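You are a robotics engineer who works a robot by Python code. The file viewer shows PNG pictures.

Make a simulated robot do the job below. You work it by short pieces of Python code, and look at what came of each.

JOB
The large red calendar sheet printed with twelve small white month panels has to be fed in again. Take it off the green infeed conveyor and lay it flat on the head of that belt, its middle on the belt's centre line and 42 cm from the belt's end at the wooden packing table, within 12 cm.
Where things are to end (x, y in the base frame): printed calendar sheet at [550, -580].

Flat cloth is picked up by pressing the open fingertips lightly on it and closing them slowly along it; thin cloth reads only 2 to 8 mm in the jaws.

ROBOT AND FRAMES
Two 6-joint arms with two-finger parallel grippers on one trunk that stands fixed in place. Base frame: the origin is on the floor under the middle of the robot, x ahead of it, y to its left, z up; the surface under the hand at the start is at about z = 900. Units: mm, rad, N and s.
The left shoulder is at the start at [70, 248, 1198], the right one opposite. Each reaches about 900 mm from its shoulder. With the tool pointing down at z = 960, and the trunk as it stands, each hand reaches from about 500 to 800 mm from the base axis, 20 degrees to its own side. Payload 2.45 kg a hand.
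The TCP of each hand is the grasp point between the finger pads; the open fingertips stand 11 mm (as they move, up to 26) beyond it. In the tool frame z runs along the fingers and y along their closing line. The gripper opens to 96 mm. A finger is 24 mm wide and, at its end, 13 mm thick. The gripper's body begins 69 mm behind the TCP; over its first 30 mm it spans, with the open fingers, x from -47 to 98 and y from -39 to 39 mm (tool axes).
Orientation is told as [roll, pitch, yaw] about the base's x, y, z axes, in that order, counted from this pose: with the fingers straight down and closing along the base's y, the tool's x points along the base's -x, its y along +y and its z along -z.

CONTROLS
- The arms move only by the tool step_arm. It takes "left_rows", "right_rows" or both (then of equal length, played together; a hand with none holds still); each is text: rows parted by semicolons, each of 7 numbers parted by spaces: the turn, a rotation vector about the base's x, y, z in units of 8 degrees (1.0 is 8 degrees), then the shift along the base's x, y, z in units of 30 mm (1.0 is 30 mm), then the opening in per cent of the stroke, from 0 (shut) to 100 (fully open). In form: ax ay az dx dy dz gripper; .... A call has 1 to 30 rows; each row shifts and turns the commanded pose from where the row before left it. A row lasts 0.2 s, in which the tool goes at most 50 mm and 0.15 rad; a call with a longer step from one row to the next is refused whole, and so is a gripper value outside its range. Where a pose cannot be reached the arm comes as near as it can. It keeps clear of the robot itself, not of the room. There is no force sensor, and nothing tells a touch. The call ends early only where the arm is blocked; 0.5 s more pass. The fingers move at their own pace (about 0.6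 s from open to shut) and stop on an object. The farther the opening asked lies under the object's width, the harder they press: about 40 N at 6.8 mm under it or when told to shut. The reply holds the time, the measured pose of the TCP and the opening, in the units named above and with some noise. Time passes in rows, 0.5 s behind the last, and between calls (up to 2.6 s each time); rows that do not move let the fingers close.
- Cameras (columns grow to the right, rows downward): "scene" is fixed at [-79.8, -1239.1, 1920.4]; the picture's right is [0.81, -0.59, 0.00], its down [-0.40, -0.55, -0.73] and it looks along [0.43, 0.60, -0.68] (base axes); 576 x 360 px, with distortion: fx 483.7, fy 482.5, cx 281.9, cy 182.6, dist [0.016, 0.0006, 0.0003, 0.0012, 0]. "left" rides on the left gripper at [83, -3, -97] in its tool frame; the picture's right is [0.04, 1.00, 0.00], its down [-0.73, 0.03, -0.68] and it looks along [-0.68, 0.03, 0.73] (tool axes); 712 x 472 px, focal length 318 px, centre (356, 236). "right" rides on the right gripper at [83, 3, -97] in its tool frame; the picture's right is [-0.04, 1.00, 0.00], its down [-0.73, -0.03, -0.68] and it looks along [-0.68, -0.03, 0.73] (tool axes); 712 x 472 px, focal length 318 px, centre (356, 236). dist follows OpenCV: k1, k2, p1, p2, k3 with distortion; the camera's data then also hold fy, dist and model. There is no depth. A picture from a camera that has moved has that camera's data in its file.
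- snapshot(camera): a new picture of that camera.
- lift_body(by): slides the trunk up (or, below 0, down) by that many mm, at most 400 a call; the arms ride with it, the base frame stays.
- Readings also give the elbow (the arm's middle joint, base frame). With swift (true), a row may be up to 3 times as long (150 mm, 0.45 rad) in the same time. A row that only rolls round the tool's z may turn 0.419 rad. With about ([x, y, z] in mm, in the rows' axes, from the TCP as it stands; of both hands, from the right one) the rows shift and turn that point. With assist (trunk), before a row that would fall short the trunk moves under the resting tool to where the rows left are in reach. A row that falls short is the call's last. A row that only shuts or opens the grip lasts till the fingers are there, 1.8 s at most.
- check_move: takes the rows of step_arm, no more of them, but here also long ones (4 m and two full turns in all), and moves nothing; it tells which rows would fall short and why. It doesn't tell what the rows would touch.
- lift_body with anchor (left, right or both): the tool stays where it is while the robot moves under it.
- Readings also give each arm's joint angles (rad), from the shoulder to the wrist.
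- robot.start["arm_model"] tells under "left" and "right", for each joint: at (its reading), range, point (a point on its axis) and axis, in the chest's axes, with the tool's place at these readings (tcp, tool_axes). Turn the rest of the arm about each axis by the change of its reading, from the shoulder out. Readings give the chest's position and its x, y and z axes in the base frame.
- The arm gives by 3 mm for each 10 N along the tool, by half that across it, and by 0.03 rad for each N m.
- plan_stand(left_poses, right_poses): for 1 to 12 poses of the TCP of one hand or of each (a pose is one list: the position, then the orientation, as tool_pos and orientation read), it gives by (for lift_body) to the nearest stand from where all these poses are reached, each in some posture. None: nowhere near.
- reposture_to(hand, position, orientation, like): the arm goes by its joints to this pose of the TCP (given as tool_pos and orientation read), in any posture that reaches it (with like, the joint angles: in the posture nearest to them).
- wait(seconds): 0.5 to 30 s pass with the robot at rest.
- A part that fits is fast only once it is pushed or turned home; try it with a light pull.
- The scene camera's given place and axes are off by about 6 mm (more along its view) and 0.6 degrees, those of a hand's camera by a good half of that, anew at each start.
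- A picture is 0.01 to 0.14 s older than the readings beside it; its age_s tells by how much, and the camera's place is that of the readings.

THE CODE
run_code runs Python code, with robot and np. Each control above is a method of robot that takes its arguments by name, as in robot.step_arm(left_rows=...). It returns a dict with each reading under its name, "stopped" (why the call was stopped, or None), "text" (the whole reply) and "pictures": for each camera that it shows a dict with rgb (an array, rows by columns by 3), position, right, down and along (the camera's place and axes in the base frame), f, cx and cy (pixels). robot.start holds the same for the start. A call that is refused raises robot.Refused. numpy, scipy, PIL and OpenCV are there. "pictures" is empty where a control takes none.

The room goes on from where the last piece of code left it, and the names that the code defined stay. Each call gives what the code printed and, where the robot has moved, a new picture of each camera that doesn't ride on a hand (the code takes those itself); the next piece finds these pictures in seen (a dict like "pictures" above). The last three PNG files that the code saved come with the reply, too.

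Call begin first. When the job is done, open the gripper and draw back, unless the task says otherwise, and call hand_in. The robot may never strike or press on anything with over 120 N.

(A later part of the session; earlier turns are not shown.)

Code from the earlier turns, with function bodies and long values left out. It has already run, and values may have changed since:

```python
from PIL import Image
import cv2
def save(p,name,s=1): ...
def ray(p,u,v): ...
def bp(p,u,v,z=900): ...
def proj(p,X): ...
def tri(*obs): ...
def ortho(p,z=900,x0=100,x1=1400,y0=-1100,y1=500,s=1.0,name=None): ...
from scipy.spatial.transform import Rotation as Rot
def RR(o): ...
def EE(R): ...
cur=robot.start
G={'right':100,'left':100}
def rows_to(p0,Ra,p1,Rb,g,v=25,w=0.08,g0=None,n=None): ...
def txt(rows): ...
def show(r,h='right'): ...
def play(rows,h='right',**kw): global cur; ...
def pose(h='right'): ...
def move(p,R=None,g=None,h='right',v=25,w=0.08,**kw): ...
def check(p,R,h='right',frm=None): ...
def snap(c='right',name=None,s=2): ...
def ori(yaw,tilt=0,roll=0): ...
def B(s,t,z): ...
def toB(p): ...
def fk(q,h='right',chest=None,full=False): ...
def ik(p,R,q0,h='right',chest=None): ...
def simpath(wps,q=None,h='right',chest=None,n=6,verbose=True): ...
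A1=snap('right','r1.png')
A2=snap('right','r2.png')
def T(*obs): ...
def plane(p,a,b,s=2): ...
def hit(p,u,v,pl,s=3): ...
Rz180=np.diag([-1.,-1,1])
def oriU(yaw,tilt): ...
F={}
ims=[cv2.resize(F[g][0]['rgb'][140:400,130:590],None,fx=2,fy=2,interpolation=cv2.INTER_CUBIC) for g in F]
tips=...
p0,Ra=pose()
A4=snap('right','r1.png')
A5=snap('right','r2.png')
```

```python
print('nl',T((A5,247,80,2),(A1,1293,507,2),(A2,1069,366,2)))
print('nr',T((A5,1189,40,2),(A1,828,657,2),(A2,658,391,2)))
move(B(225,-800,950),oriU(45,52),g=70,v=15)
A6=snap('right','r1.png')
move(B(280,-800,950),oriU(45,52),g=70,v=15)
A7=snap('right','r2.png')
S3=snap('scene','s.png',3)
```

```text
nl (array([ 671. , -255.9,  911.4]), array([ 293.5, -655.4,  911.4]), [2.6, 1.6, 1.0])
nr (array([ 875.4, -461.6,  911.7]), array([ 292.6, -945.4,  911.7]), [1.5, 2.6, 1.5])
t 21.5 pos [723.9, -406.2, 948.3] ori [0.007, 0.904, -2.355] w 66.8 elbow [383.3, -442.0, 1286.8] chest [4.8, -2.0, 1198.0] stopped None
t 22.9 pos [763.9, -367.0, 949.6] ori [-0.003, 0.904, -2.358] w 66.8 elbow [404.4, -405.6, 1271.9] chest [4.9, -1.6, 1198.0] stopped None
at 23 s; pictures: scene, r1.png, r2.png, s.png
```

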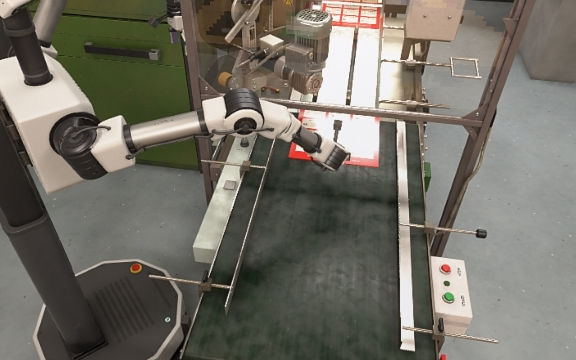

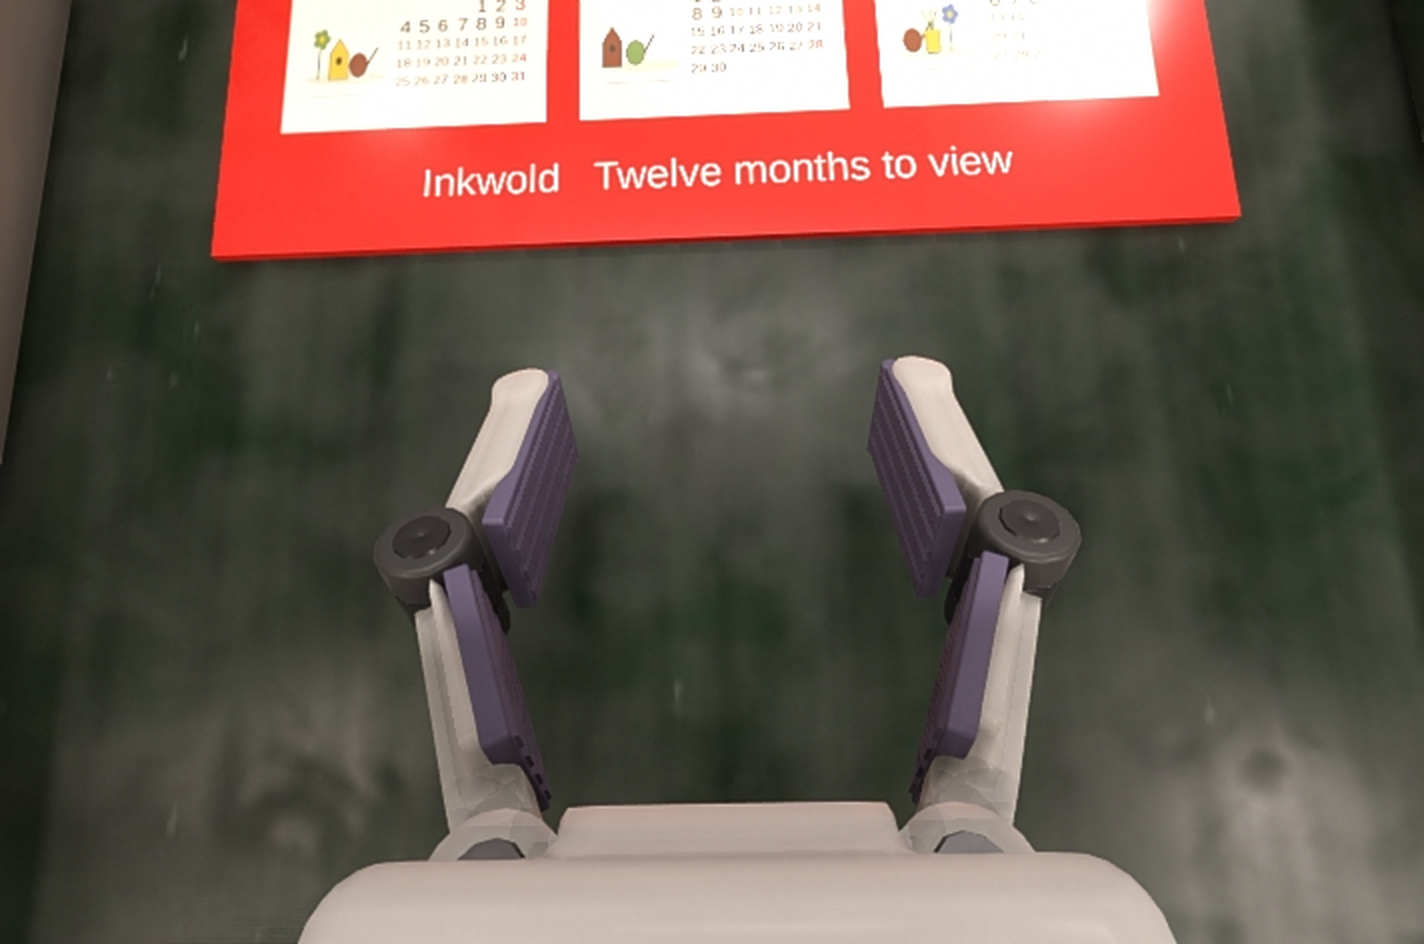

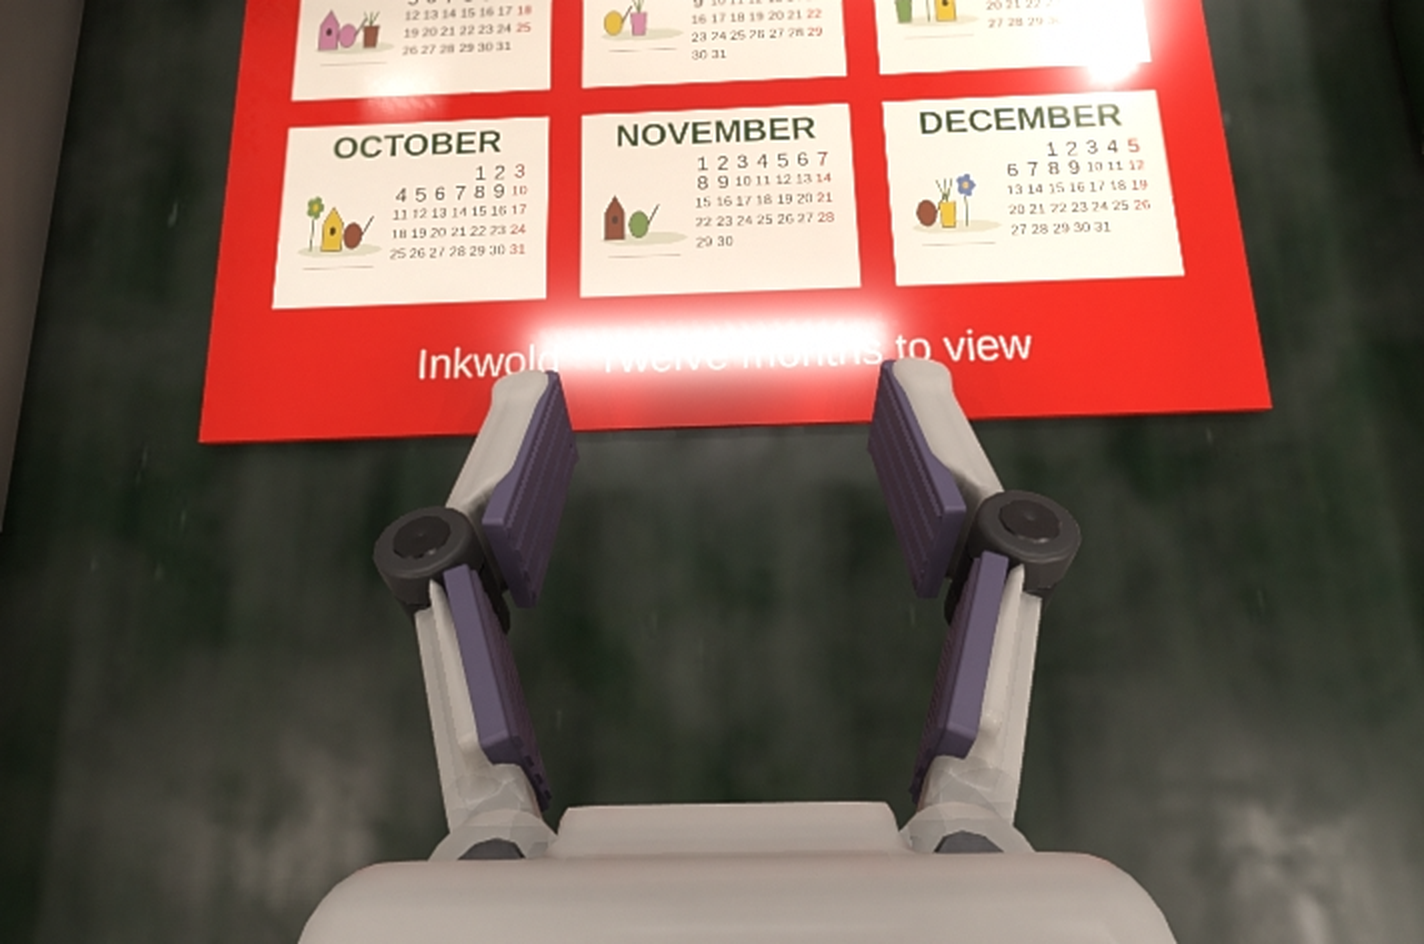

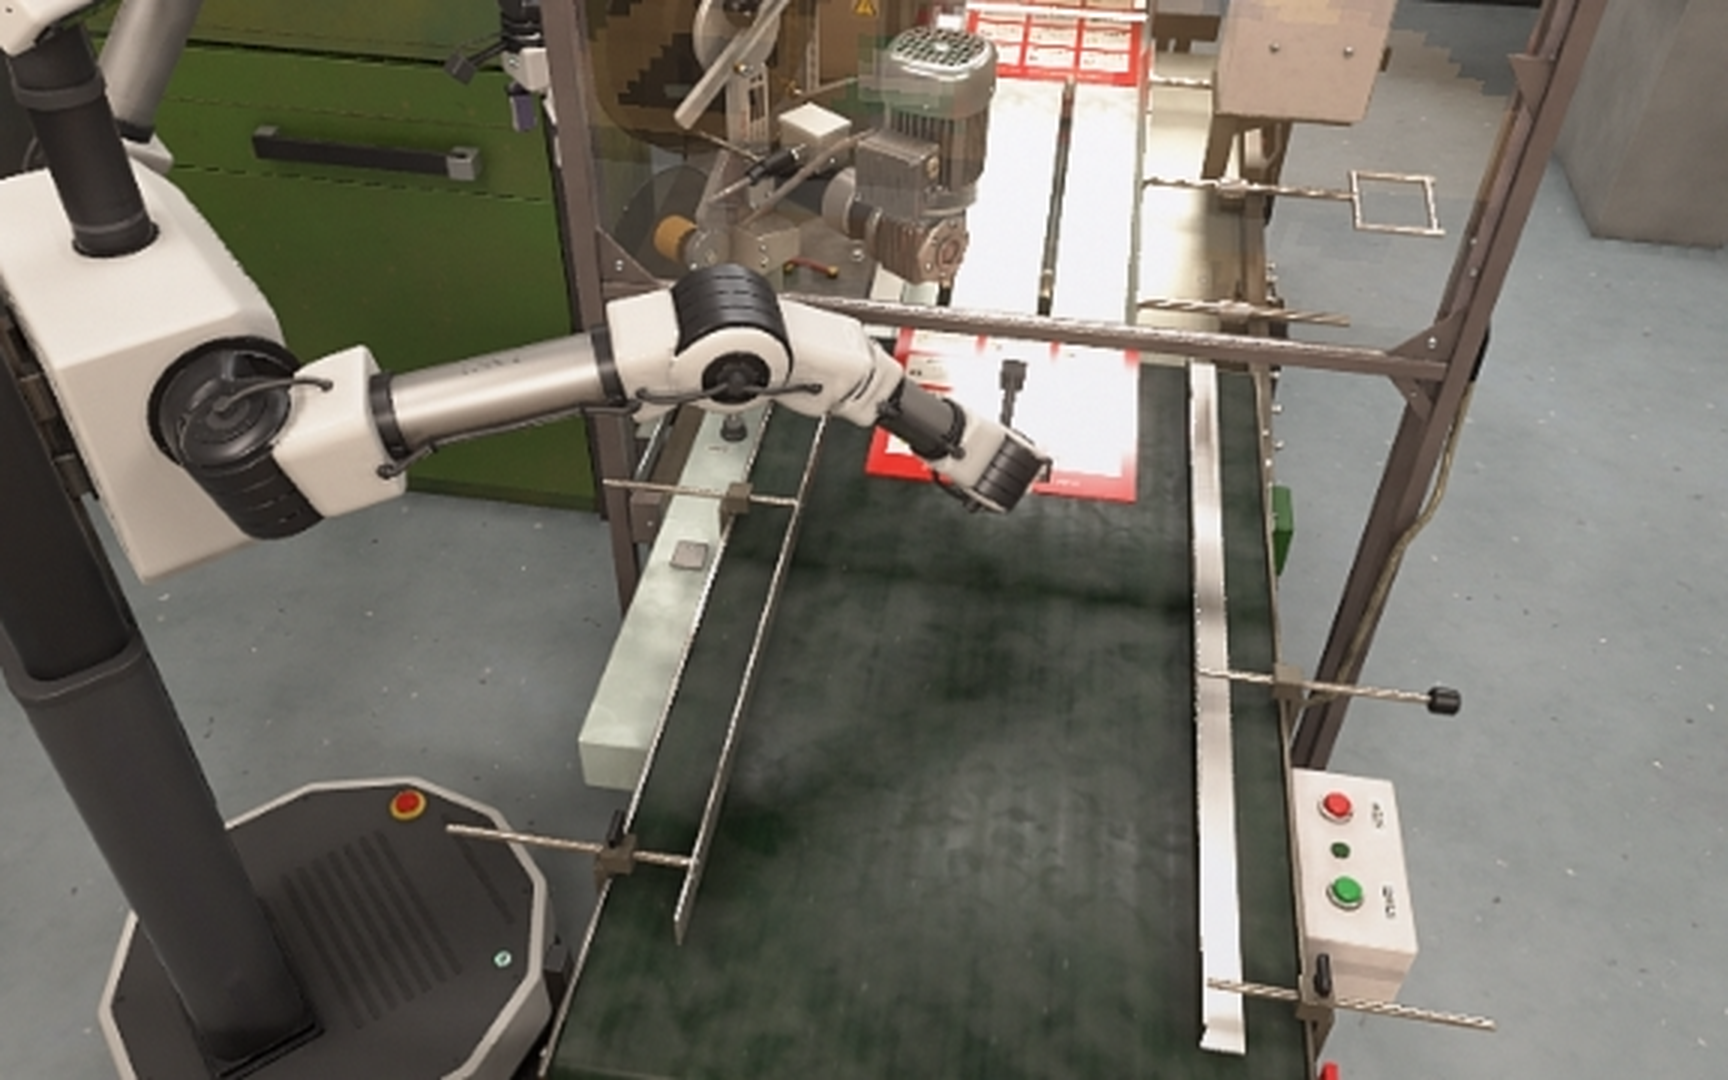

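```python
print('nl',T((A5,247,80,2),(A6,211,256,2),(A7,199,441,2)))
print('nr',T((A5,1189,40,2),(A6,1240,215,2),(A7,1271,406,2)))
print('nl bot',T((A5,250,88,2),(A6,214,261,2),(A7,201,443,2)))
print('oct',T((A6,281,133,2),(A7,272,309,2)))
print('nov',T((A6,849,108,2),(A7,860,286,2)))
print('belt mark',T((A5,872,213,2),(A6,880,440,2)))
print('belt mark',T((A5,197,104,2),(A6,157,282,2),(A7,139,477,2)))
print('belt mark',T((A5,232,150,2),(A6,196,333,2),(A7,183,520,2)))
print('belt mark',T((A4,677,263,2),(A5,668,460,2),(A6,678,690,2)))
print('belt mark',T((A4,1087,267,2),(A5,1155,473,2),(A6,1212,708,2)))
Image.fromarray(A5['rgb'][0:70,100:260]).resize((1280,560),Image.BICUBIC).save('c.png')
```

```text
nl (array([ 672. , -252. ,  905.3]), array([ 297. , -653.4,  905.3]), [0.2, 0.4, 0.3])
nr (array([ 881.7, -461.2,  903.9]), array([ 297.3, -949.6,  903.9]), [0.7, 0.5, 0.2])
nl bot (array([ 670.8, -250.6,  902. ]), array([ 297.1, -651.5,  902. ]), [0.4, 0.4, 0.2])
oct (array([ 711.7, -236.2,  904.3]), array([ 336.2, -670.3,  904.3]), [0.2, 0.2])
nov (array([ 832.8, -356.9,  903.6]), array([ 336.5, -841.2,  903.6]), [0.0, 0.0])
belt mark (array([ 759.5, -431.3,  922.4]), array([ 232.1, -842. ,  922.4]), [3.0, 3.0])
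belt mark (array([ 656. , -250. ,  908.3]), array([ 287.1, -640.6,  908.3]), [0.3, 0.6, 0.3])
belt mark (array([ 652.6, -263.4,  901.4]), array([ 275.2, -647.7,  901.4]), [0.2, 0.5, 0.3])
belt mark (array([ 677. , -435.5,  898.2]), array([ 170.8, -786.7,  898.2]), [0.5, 0.5, 0.1])
belt mark (array([ 769. , -538.1,  899.8]), array([ 163.3, -924.3,  899.8]), [0.9, 0.6, 0.2])
at 23 s; pictures: c.png
```

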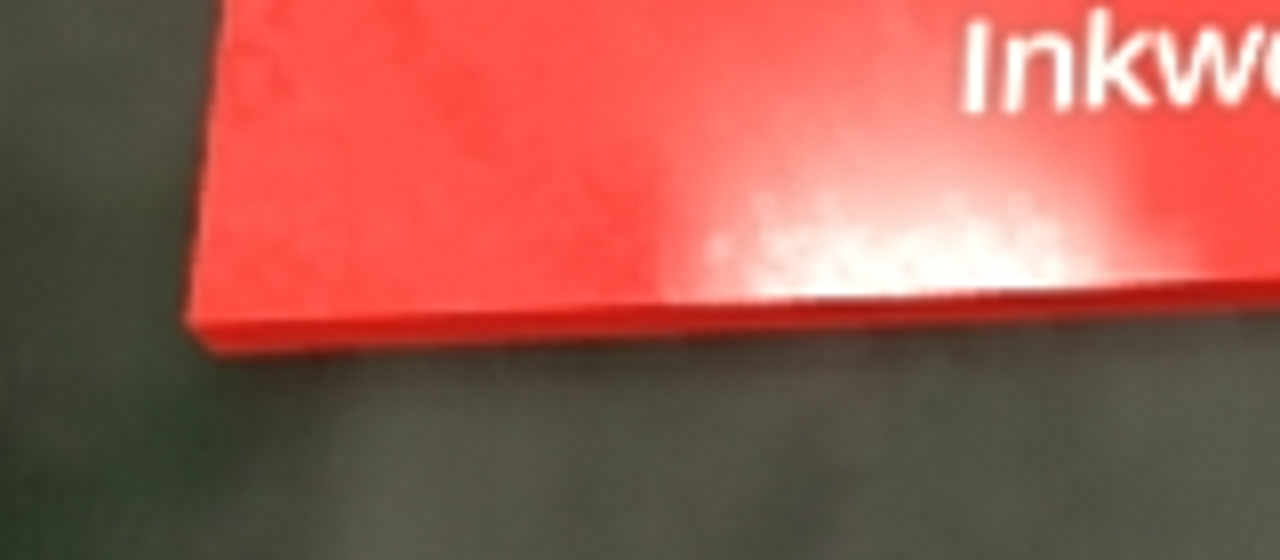

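```python
move(B(295,-801,938),oriU(45,47),g=75,v=10)
move(B(316,-801,935),oriU(45,47),g=75,v=8)
def rel(ds=0,dt=0,dz=0,g=None,n=1,**kw):
    d=B(ds,dt,dz)/n/30
    return play([[0,0,0,*d,G['right'] if g is None else g]]*n,**kw)
def avg(n=1):
    r=robot.wait(seconds=0.5);return r
A8=snap('right','r1.png')
print(toB(A8['position']))
for i in range(4):
    rel(dz=-2);print(toB(cur['right_tool_pos']))
A9=snap('right','r2.png')
S3=snap('scene','s.png',3)
```

```text
t 23.7 pos [773.6, -358.3, 940.3] ori [-0.002, 0.823, -2.354] w 71.8 elbow [415.0, -385.9, 1259.7] chest [4.8, -1.6, 1198.0] stopped None
t 24.7 pos [790.4, -342.2, 934.9] ori [-0.004, 0.821, -2.356] w 71.8 elbow [422.7, -370.6, 1241.1] chest [5.8, -0.9, 1197.9] stopped None
[ 302.2 -805.4 1060.2]
t 25.8 pos [789.6, -343.4, 932.0] ori [-0.001, 0.824, -2.356] w 71.8 elbow [422.7, -370.6, 1241.1] chest [5.8, -1.0, 1197.9] stopped None
[ 315.5 -801.2  932. ]
t 26.3 pos [790.4, -343.1, 928.9] ori [-0.001, 0.824, -2.356] w 71.8 elbow [425.4, -375.0, 1240.2] chest [5.8, -1.0, 1197.9] stopped None
[ 316.3 -801.5  928.9]
t 26.8 pos [789.3, -343.9, 928.0] ori [-0.001, 0.824, -2.356] w 71.8 elbow [427.3, -372.8, 1237.6] chest [5.7, -1.0, 1197.9] stopped None
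[ 314.9 -801.3  928. ]
t 27.4 pos [789.5, -343.6, 924.3] ori [-0.001, 0.824, -2.356] w 71.8 elbow [423.0, -373.3, 1233.5] chest [5.8, -1.0, 1197.9] stopped None
[ 315.3 -801.2  924.3]
at 27 s; pictures: scene, r1.png, r2.png, s.png
```

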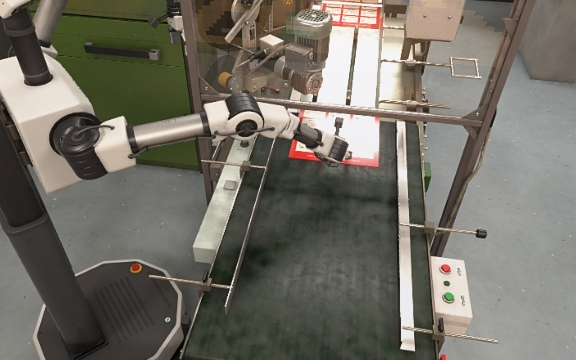

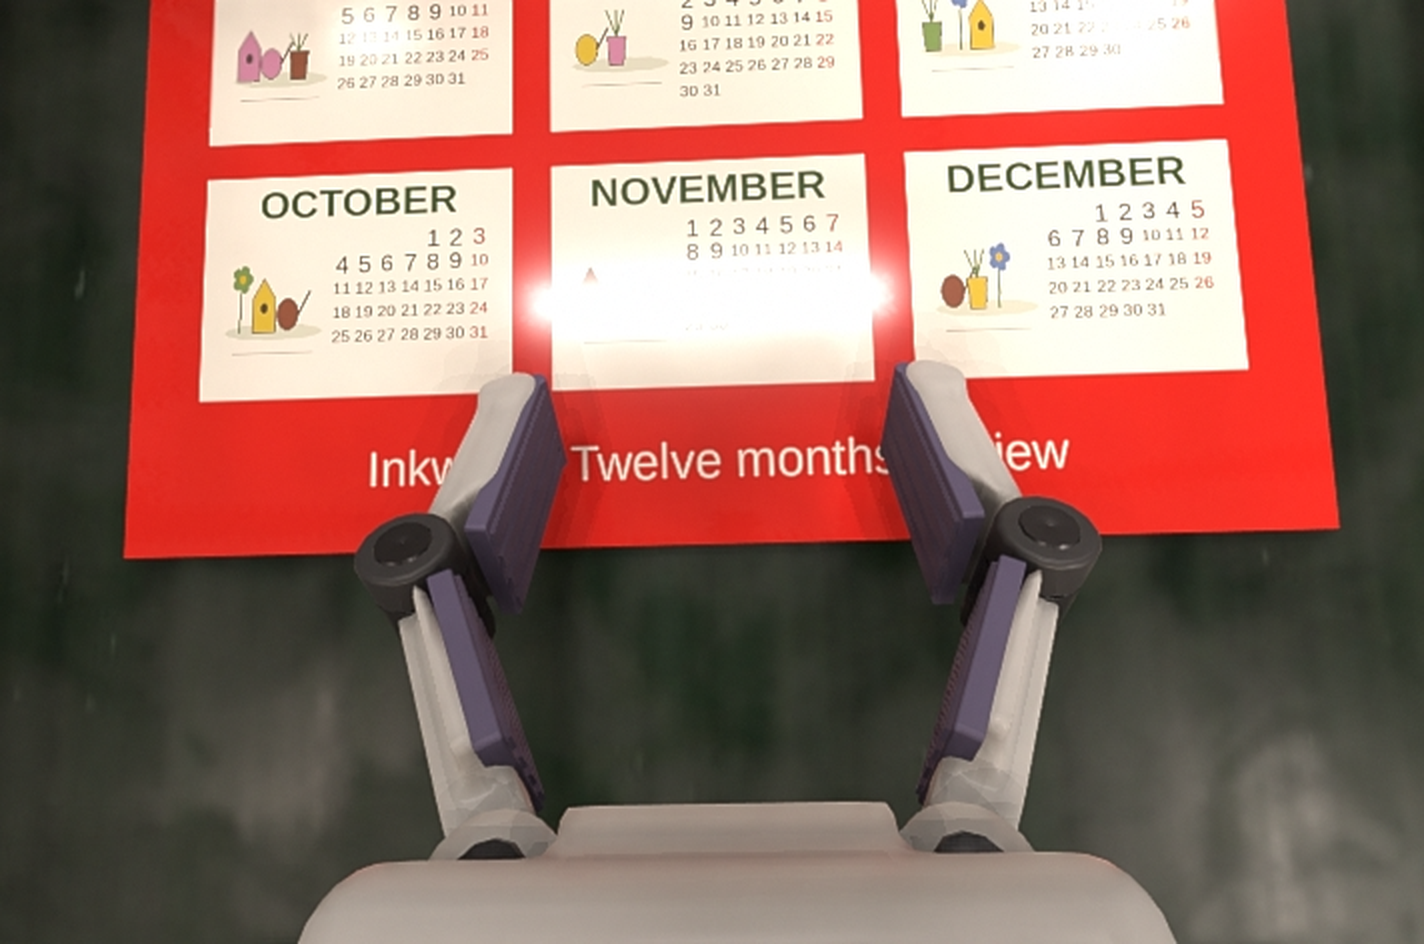

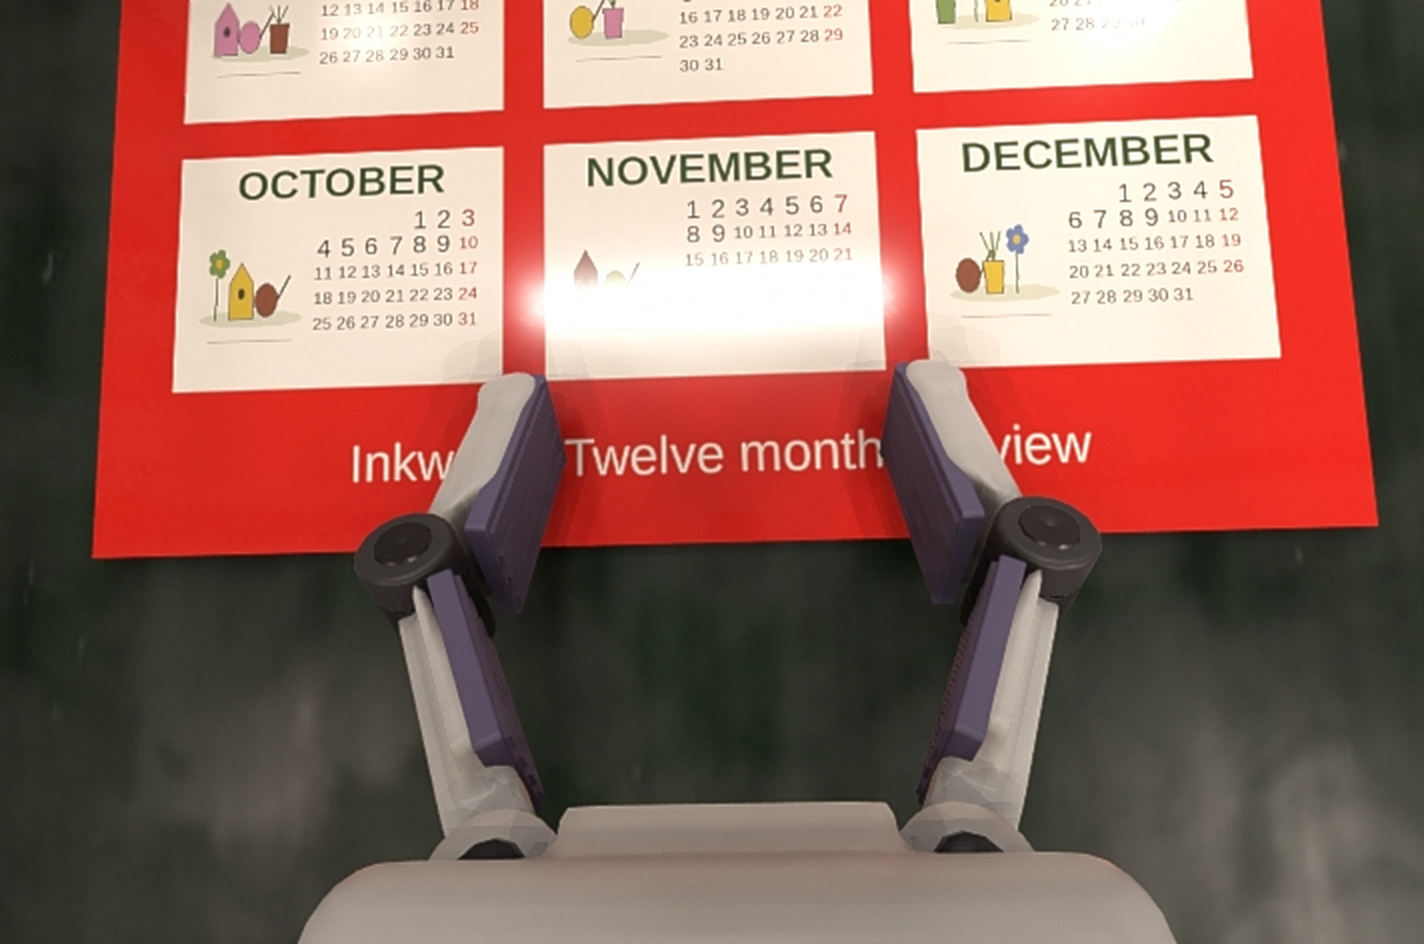

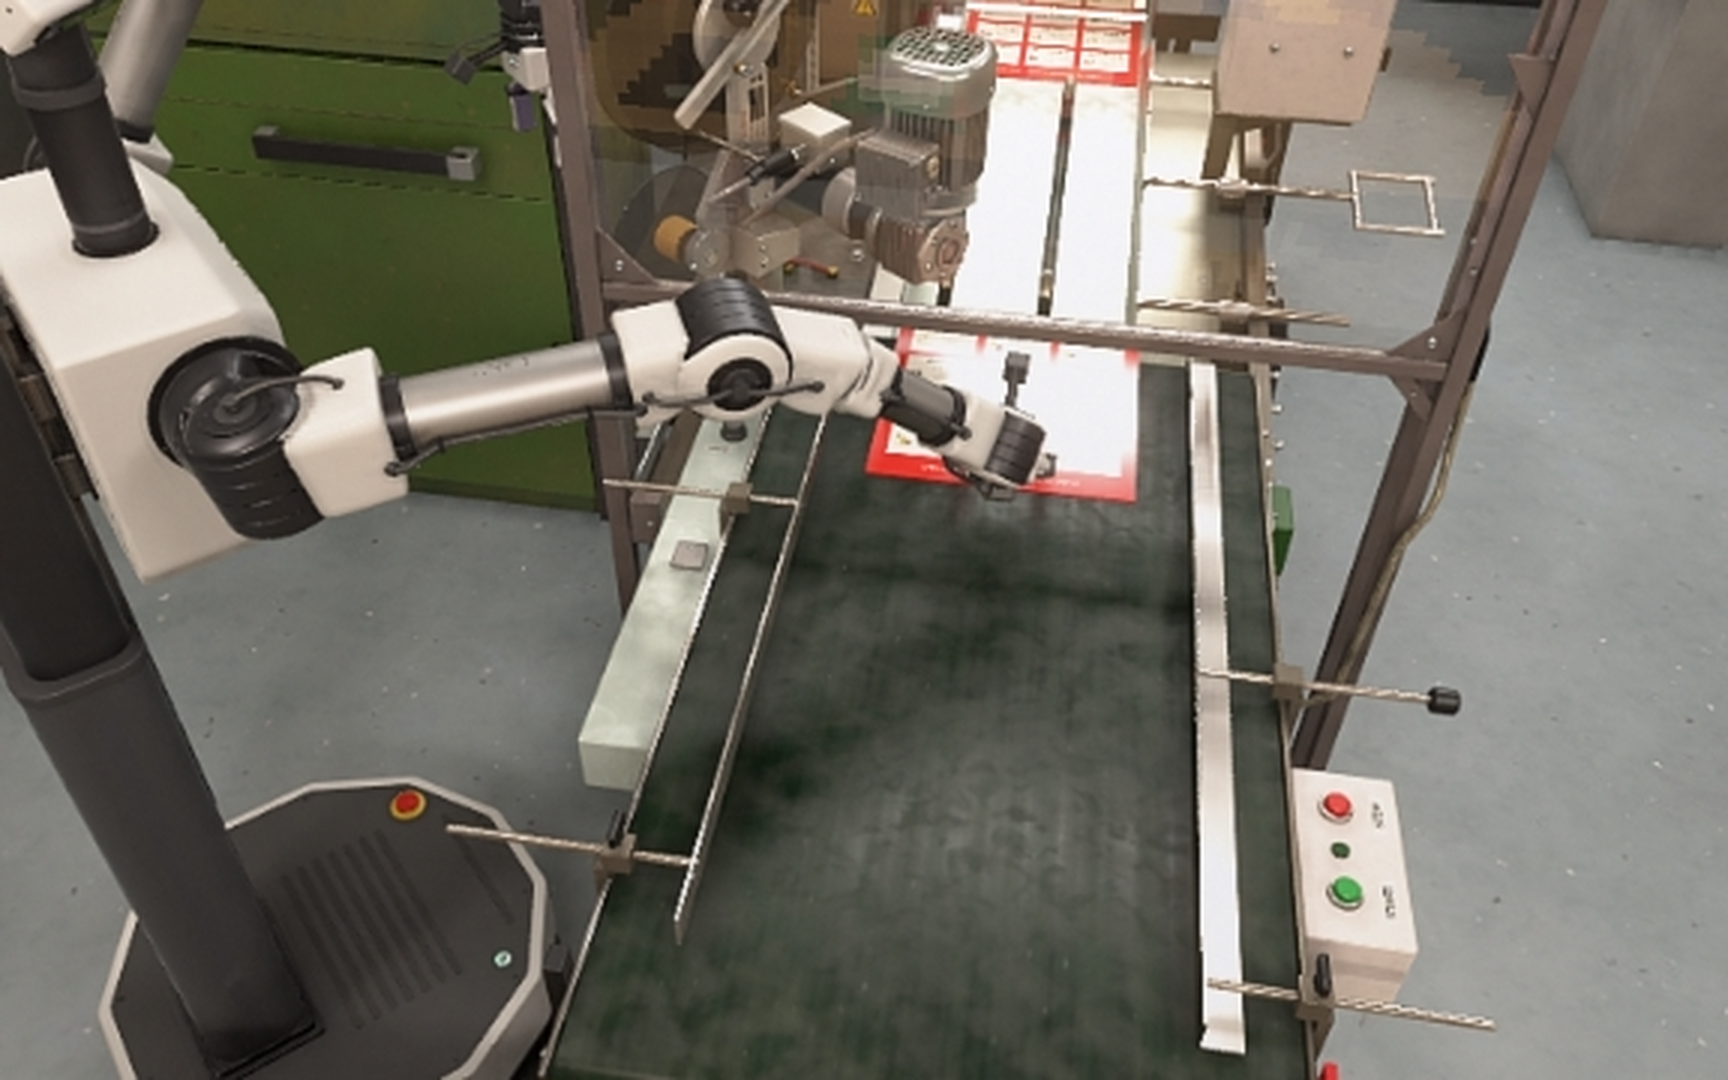

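```python
def redw(p,row=265):
    a=p['rgb'][row-2:row+3].astype(float).mean(0);r=a[:,0]-a[:,1]
    th=70;ii=np.where(r>th)[0];l,rr=ii[0],ii[-1]
    lf=l-(r[l]-th)/(r[l]-r[l-1]);rf=rr+(r[rr]-th)/(r[rr]-r[min(rr+1,711)]+1e-9)
    return rf-lf
w8=redw(A8,240);print(w8,redw(A9,240),156*w8/redw(A9,240))
for i in range(3):
    rel(dz=-1.5);p=snap('right');print(toB(cur['right_tool_pos']),'cam height',156*w8/redw(p,240))
save(p,'r1.png',2)
```

```text
604.5296236132551 639.5329893683424 147.46169916396823
t 28.0 pos [789.5, -343.5, 924.0] ori [-0.001, 0.826, -2.356] w 71.8 elbow [424.1, -374.9, 1235.0] chest [5.3, -0.8, 1198.0] stopped None
[ 315.4 -801.2  924. ] cam height 147.17678910794626
t 28.3 pos [789.6, -343.5, 923.9] ori [-0.001, 0.826, -2.356] w 72.1 elbow [424.1, -374.9, 1235.0] chest [5.3, -0.6, 1198.0] stopped None
[ 315.4 -801.2  923.9] cam height 147.1419267993447
t 28.8 pos [789.5, -343.2, 923.8] ori [0.0, 0.83, -2.354] w 72.5 elbow [422.7, -373.6, 1230.2] chest [4.6, 0.9, 1196.4] stopped None
[ 315.6 -800.9  923.8] cam height 146.9456130102568
at 29 s; pictures: scene, r1.png
```

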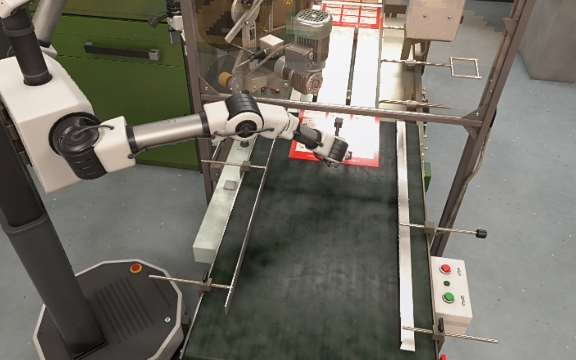

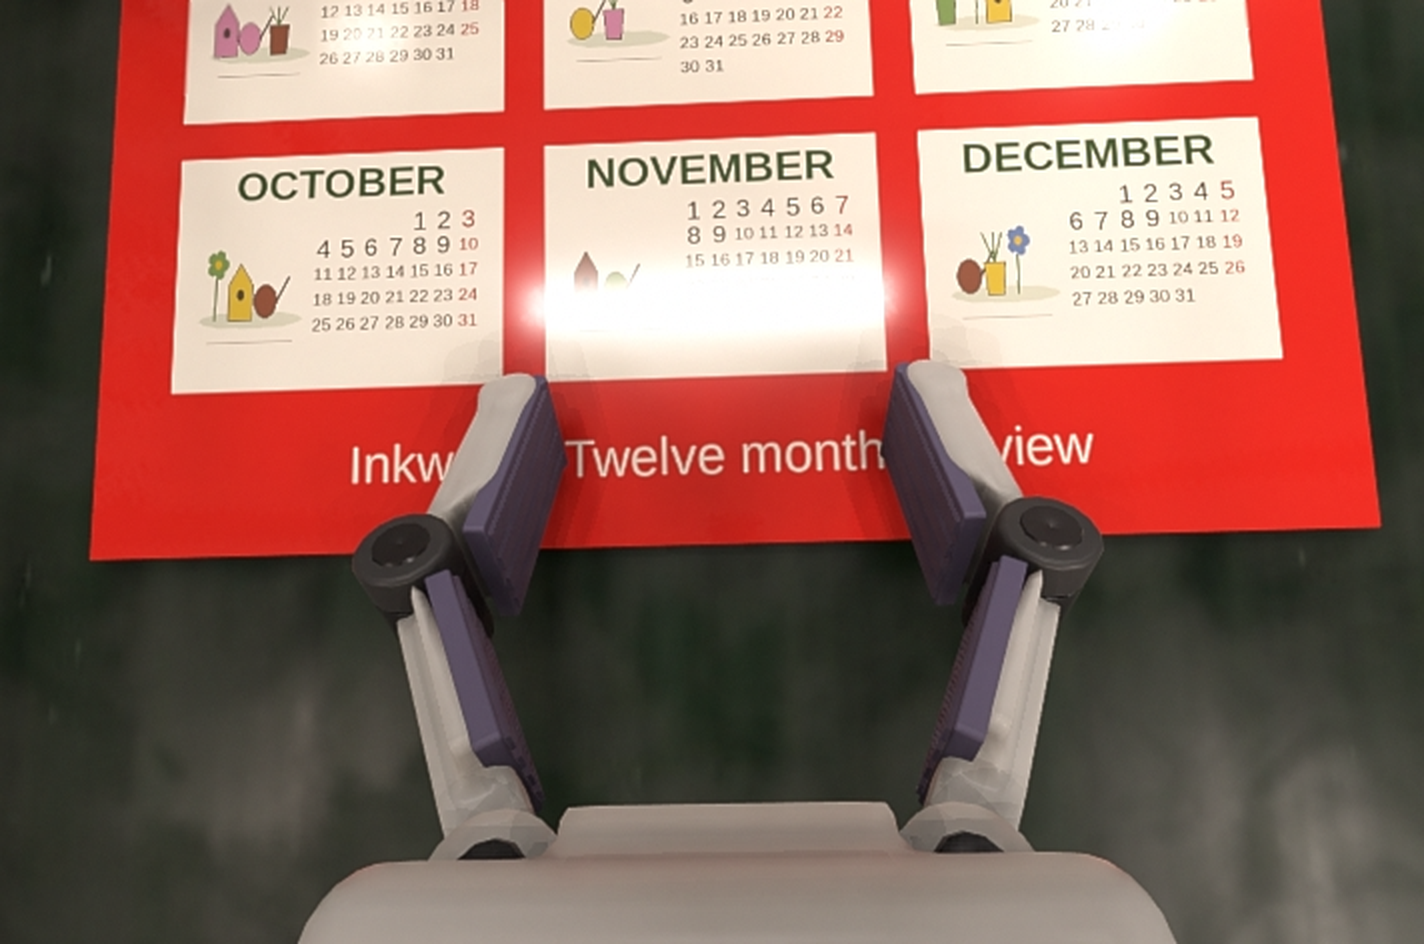

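```python
def ext(w): return np.interp(w,[0,10,19,28,38,48,58,67,77,96],[24,25.3,26,25.9,25.3,24.1,22.4,20.4,17.5,11])
def close_rows(g0,g1,step=4):
    ax=pose()[1][:,2];n=int(np.ceil(abs(g1-g0)/step));gs=np.linspace(g0,g1,n+1);rows=[]
    for a,b in zip(gs[:-1],gs[1:]):
        d=-ax*(ext(b*.96)-ext(a*.96))/30
        rows.append([0,0,0,*d,b])
    return rows
rel(dz=2)
play(close_rows(75,47))
A10=snap('right','r1.png')
```

```text
t 29.2 pos [789.5, -343.4, 923.9] ori [0.0, 0.826, -2.356] w 72.0 elbow [423.2, -373.2, 1234.1] chest [5.2, 0.3, 1198.7] stopped None
t 31.8 pos [788.0, -347.2, 927.3] ori [-0.003, 0.821, -2.357] w 44.7 elbow [424.3, -377.5, 1238.1] chest [5.6, -0.1, 1198.7] stopped None
at 32 s; pictures: scene, r1.png
```

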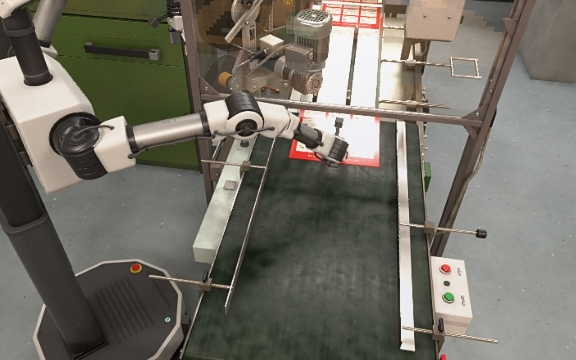

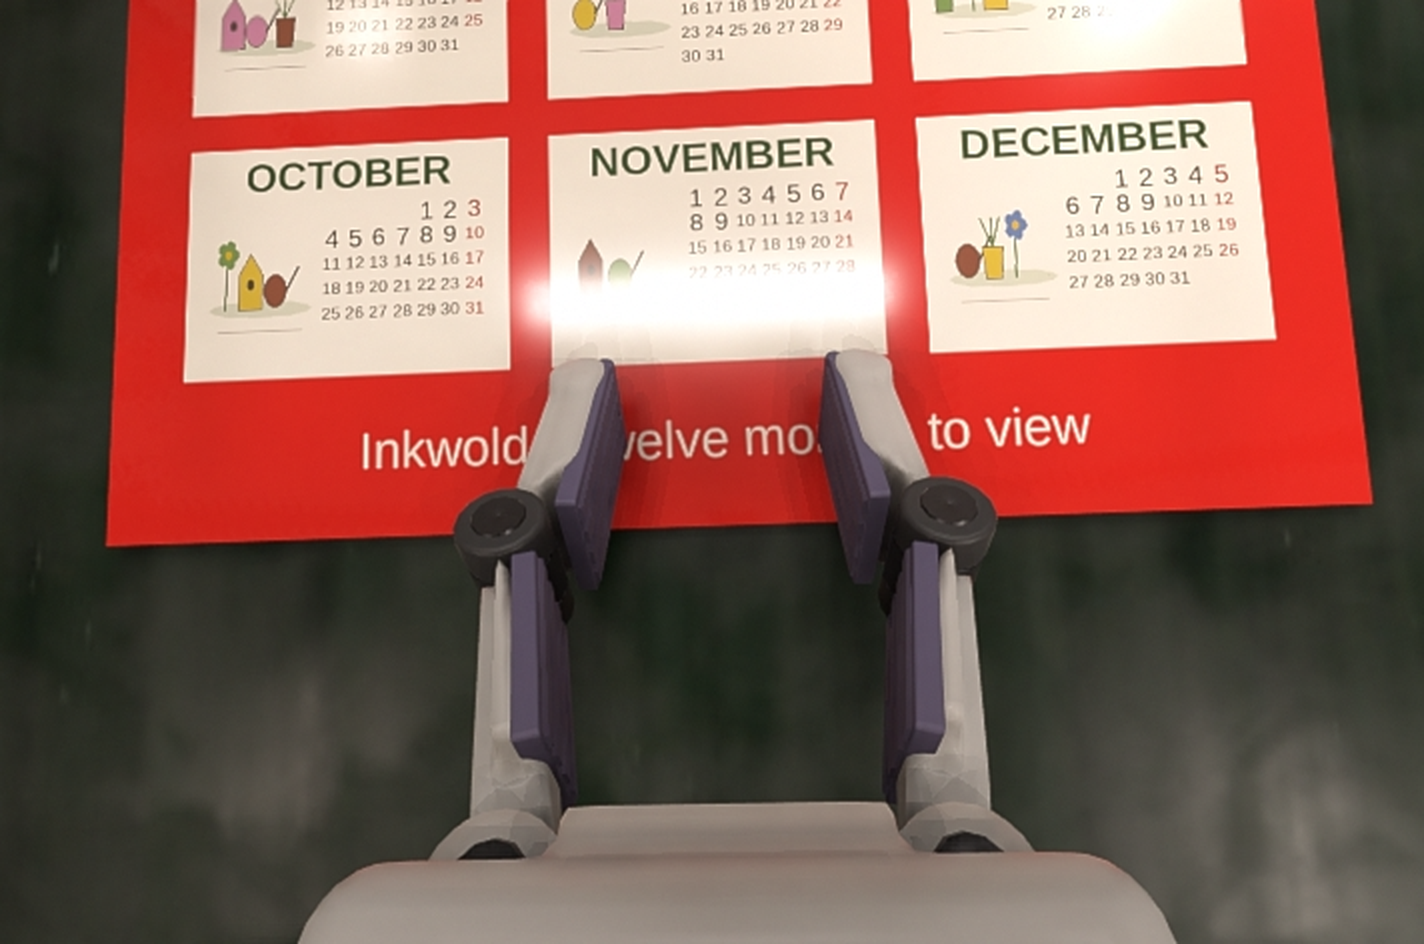

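```python
rel(dz=8)
play(close_rows(47,100,step=14)+[[0,0,0,0,0,0,100]])
print(toB(cur['right_tool_pos']))
# touch expected at z = 924.3-(19-11)*cos47
zt=924.3-(19-11)*np.cos(np.radians(47));print(zt)
rel(dz=zt+1.5-cur['right_tool_pos'][2],n=2)
for i in range(3):
    rel(dz=-2);p=snap('right');print(toB(cur['right_tool_pos']),'cam height',156*w8/redw(p,240))
save(p,'r1.png',2)
```

```text
t 32.5 pos [787.5, -346.4, 934.5] ori [-0.002, 0.821, -2.357] w 44.7 elbow [422.6, -375.1, 1244.9] chest [5.7, -0.2, 1198.7] stopped None
t 33.6 pos [793.1, -337.8, 925.5] ori [0.004, 0.819, -2.351] w 96.0 elbow [427.6, -370.3, 1231.9] chest [4.3, -1.0, 1198.4] stopped None
[ 321.9 -799.7  925.5]
918.8440131195
t 34.3 pos [793.0, -339.7, 918.7] ori [0.004, 0.819, -2.351] w 96.0 elbow [426.6, -369.5, 1227.5] chest [4.3, -1.1, 1198.4] stopped None
t 34.8 pos [794.3, -338.3, 918.2] ori [0.007, 0.819, -2.351] w 96.0 elbow [426.2, -367.0, 1223.9] chest [4.2, -1.1, 1198.4] stopped None
[ 322.4 -800.9  918.2] cam height 140.3033634437211
t 35.5 pos [794.4, -338.6, 918.7] ori [0.002, 0.822, -2.357] w 96.0 elbow [425.3, -366.8, 1224.3] chest [4.4, 0.2, 1197.1] stopped None
[ 322.3 -801.2  918.7] cam height 140.79392856526135
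t 36.0 pos [794.3, -338.5, 918.6] ori [0.003, 0.825, -2.354] w 96.0 elbow [429.6, -366.6, 1223.3] chest [4.0, 0.6, 1197.1] stopped None
[ 322.3 -801.   918.6] cam height 140.73152723225076
at 36 s; pictures: scene, r1.png
```

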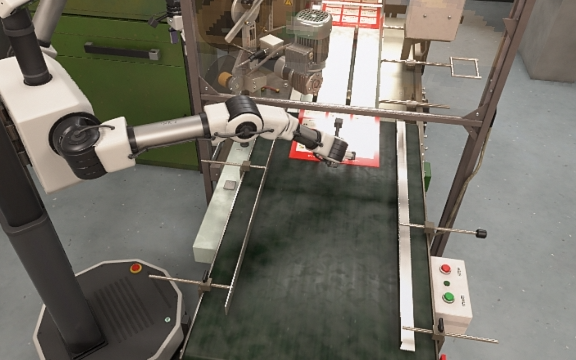

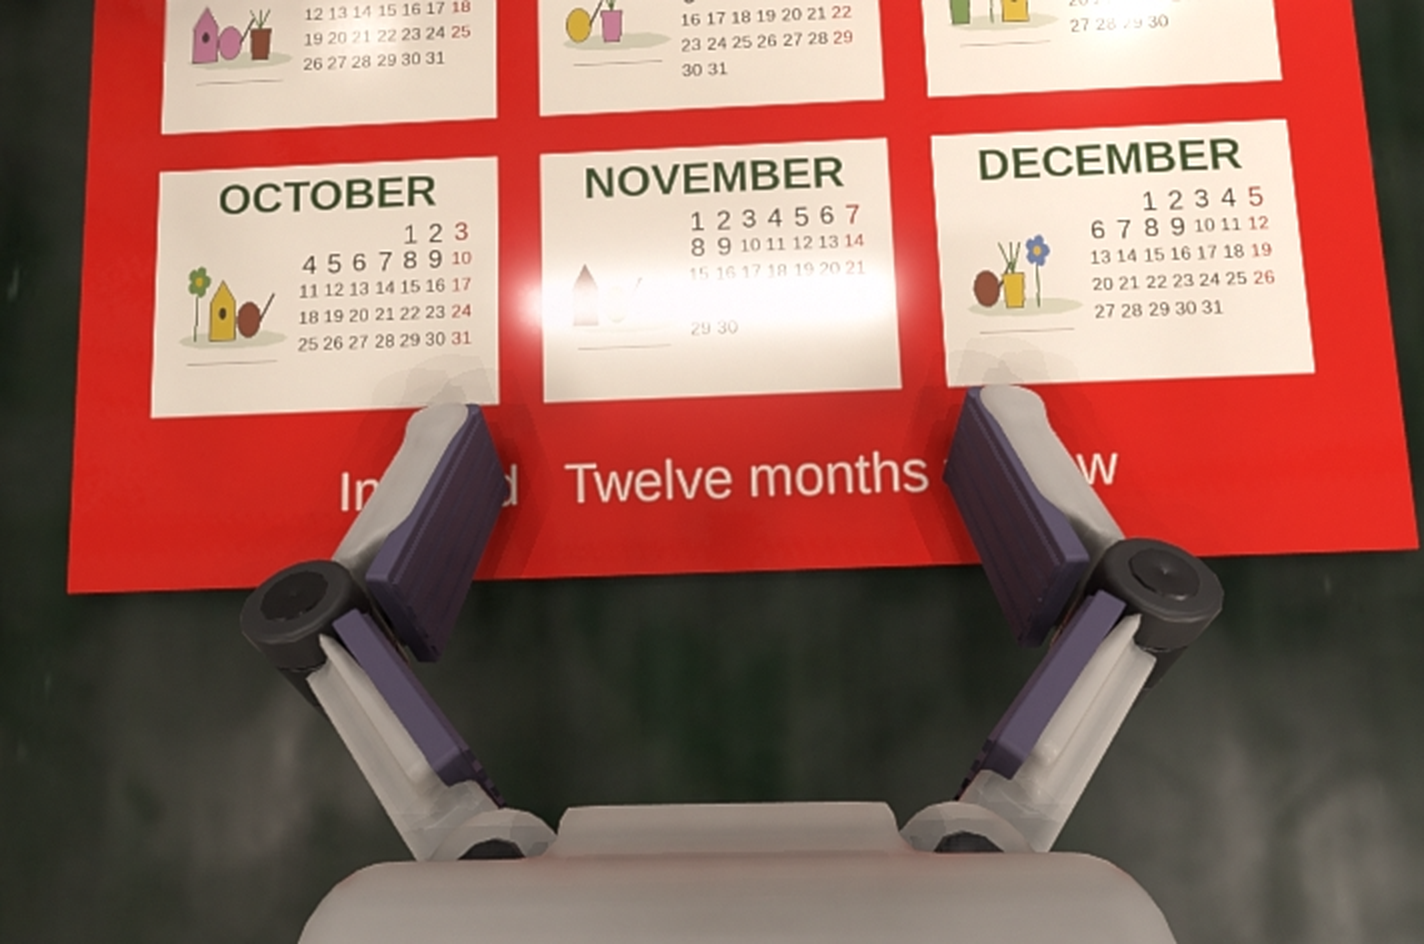

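```python
play(close_rows(100,70,step=3))
A11=snap('right','r1.png')
```

```text
t 40.0 pos [790.2, -341.8, 925.1] ori [0.005, 0.829, -2.359] w 68.8 elbow [425.2, -371.4, 1233.1] chest [4.0, 0.5, 1197.0] stopped None
at 40 s; pictures: scene, r1.png
```

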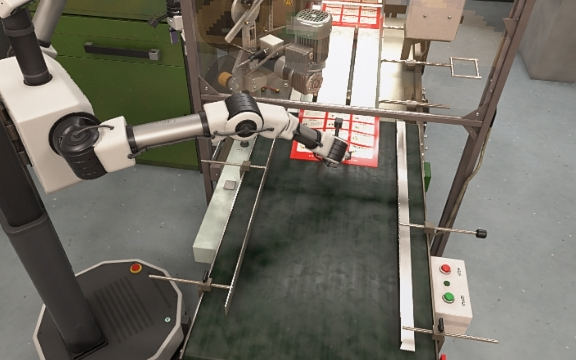

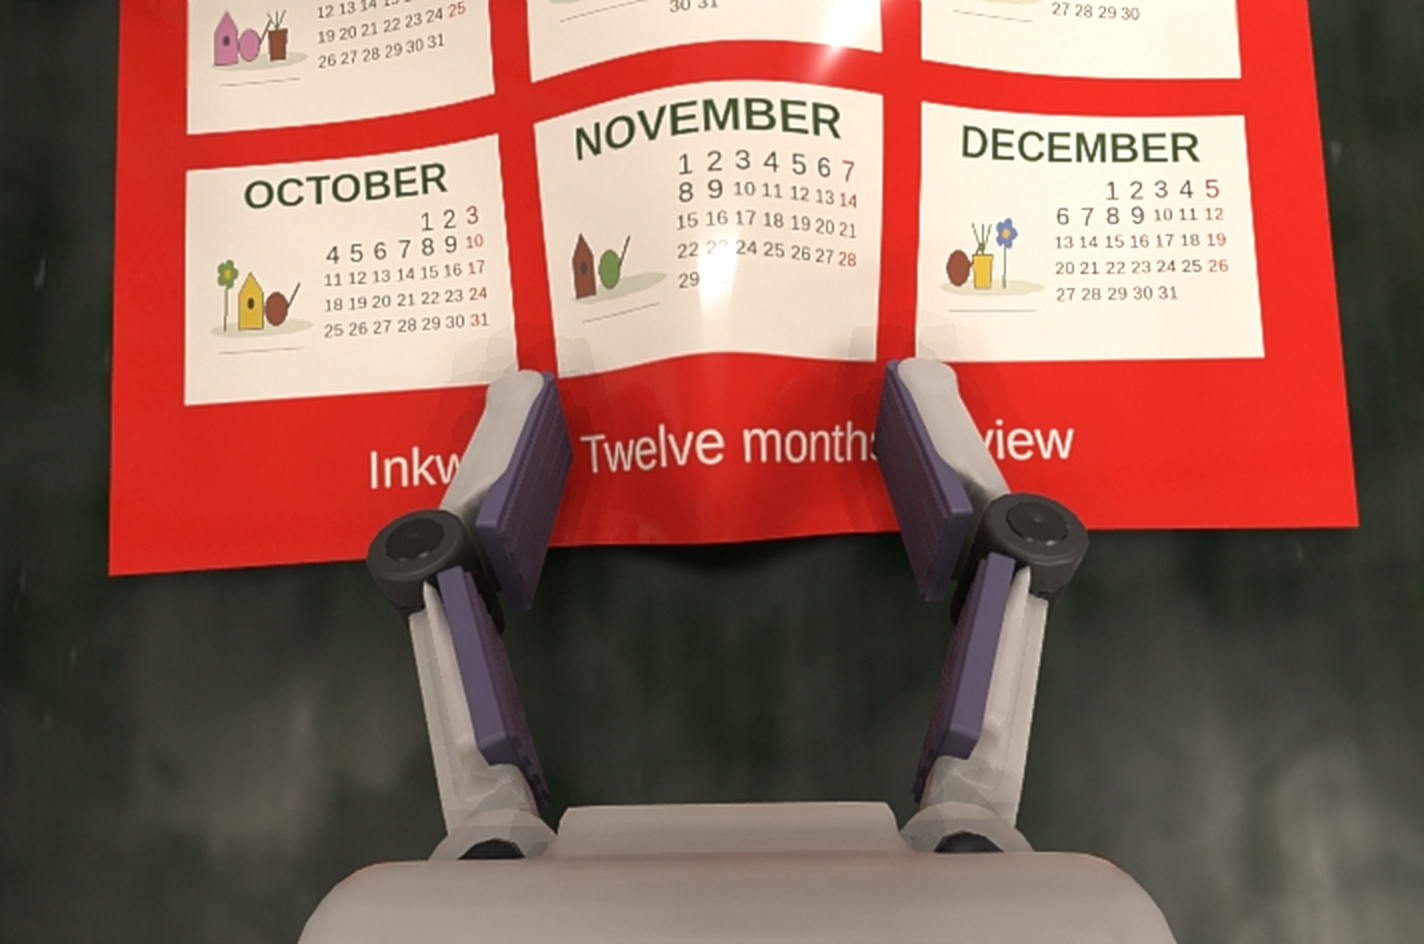

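```python
play(close_rows(70,34,step=3))
A12=snap('right','r1.png')
S3=snap('scene','s.png',3)
```

```text
t 42.9 pos [786.7, -345.8, 931.8] ori [0.003, 0.83, -2.362] w 33.4 elbow [419.6, -373.9, 1240.9] chest [3.6, 0.4, 1197.2] stopped None
at 43 s; pictures: scene, r1.png, s.png
```

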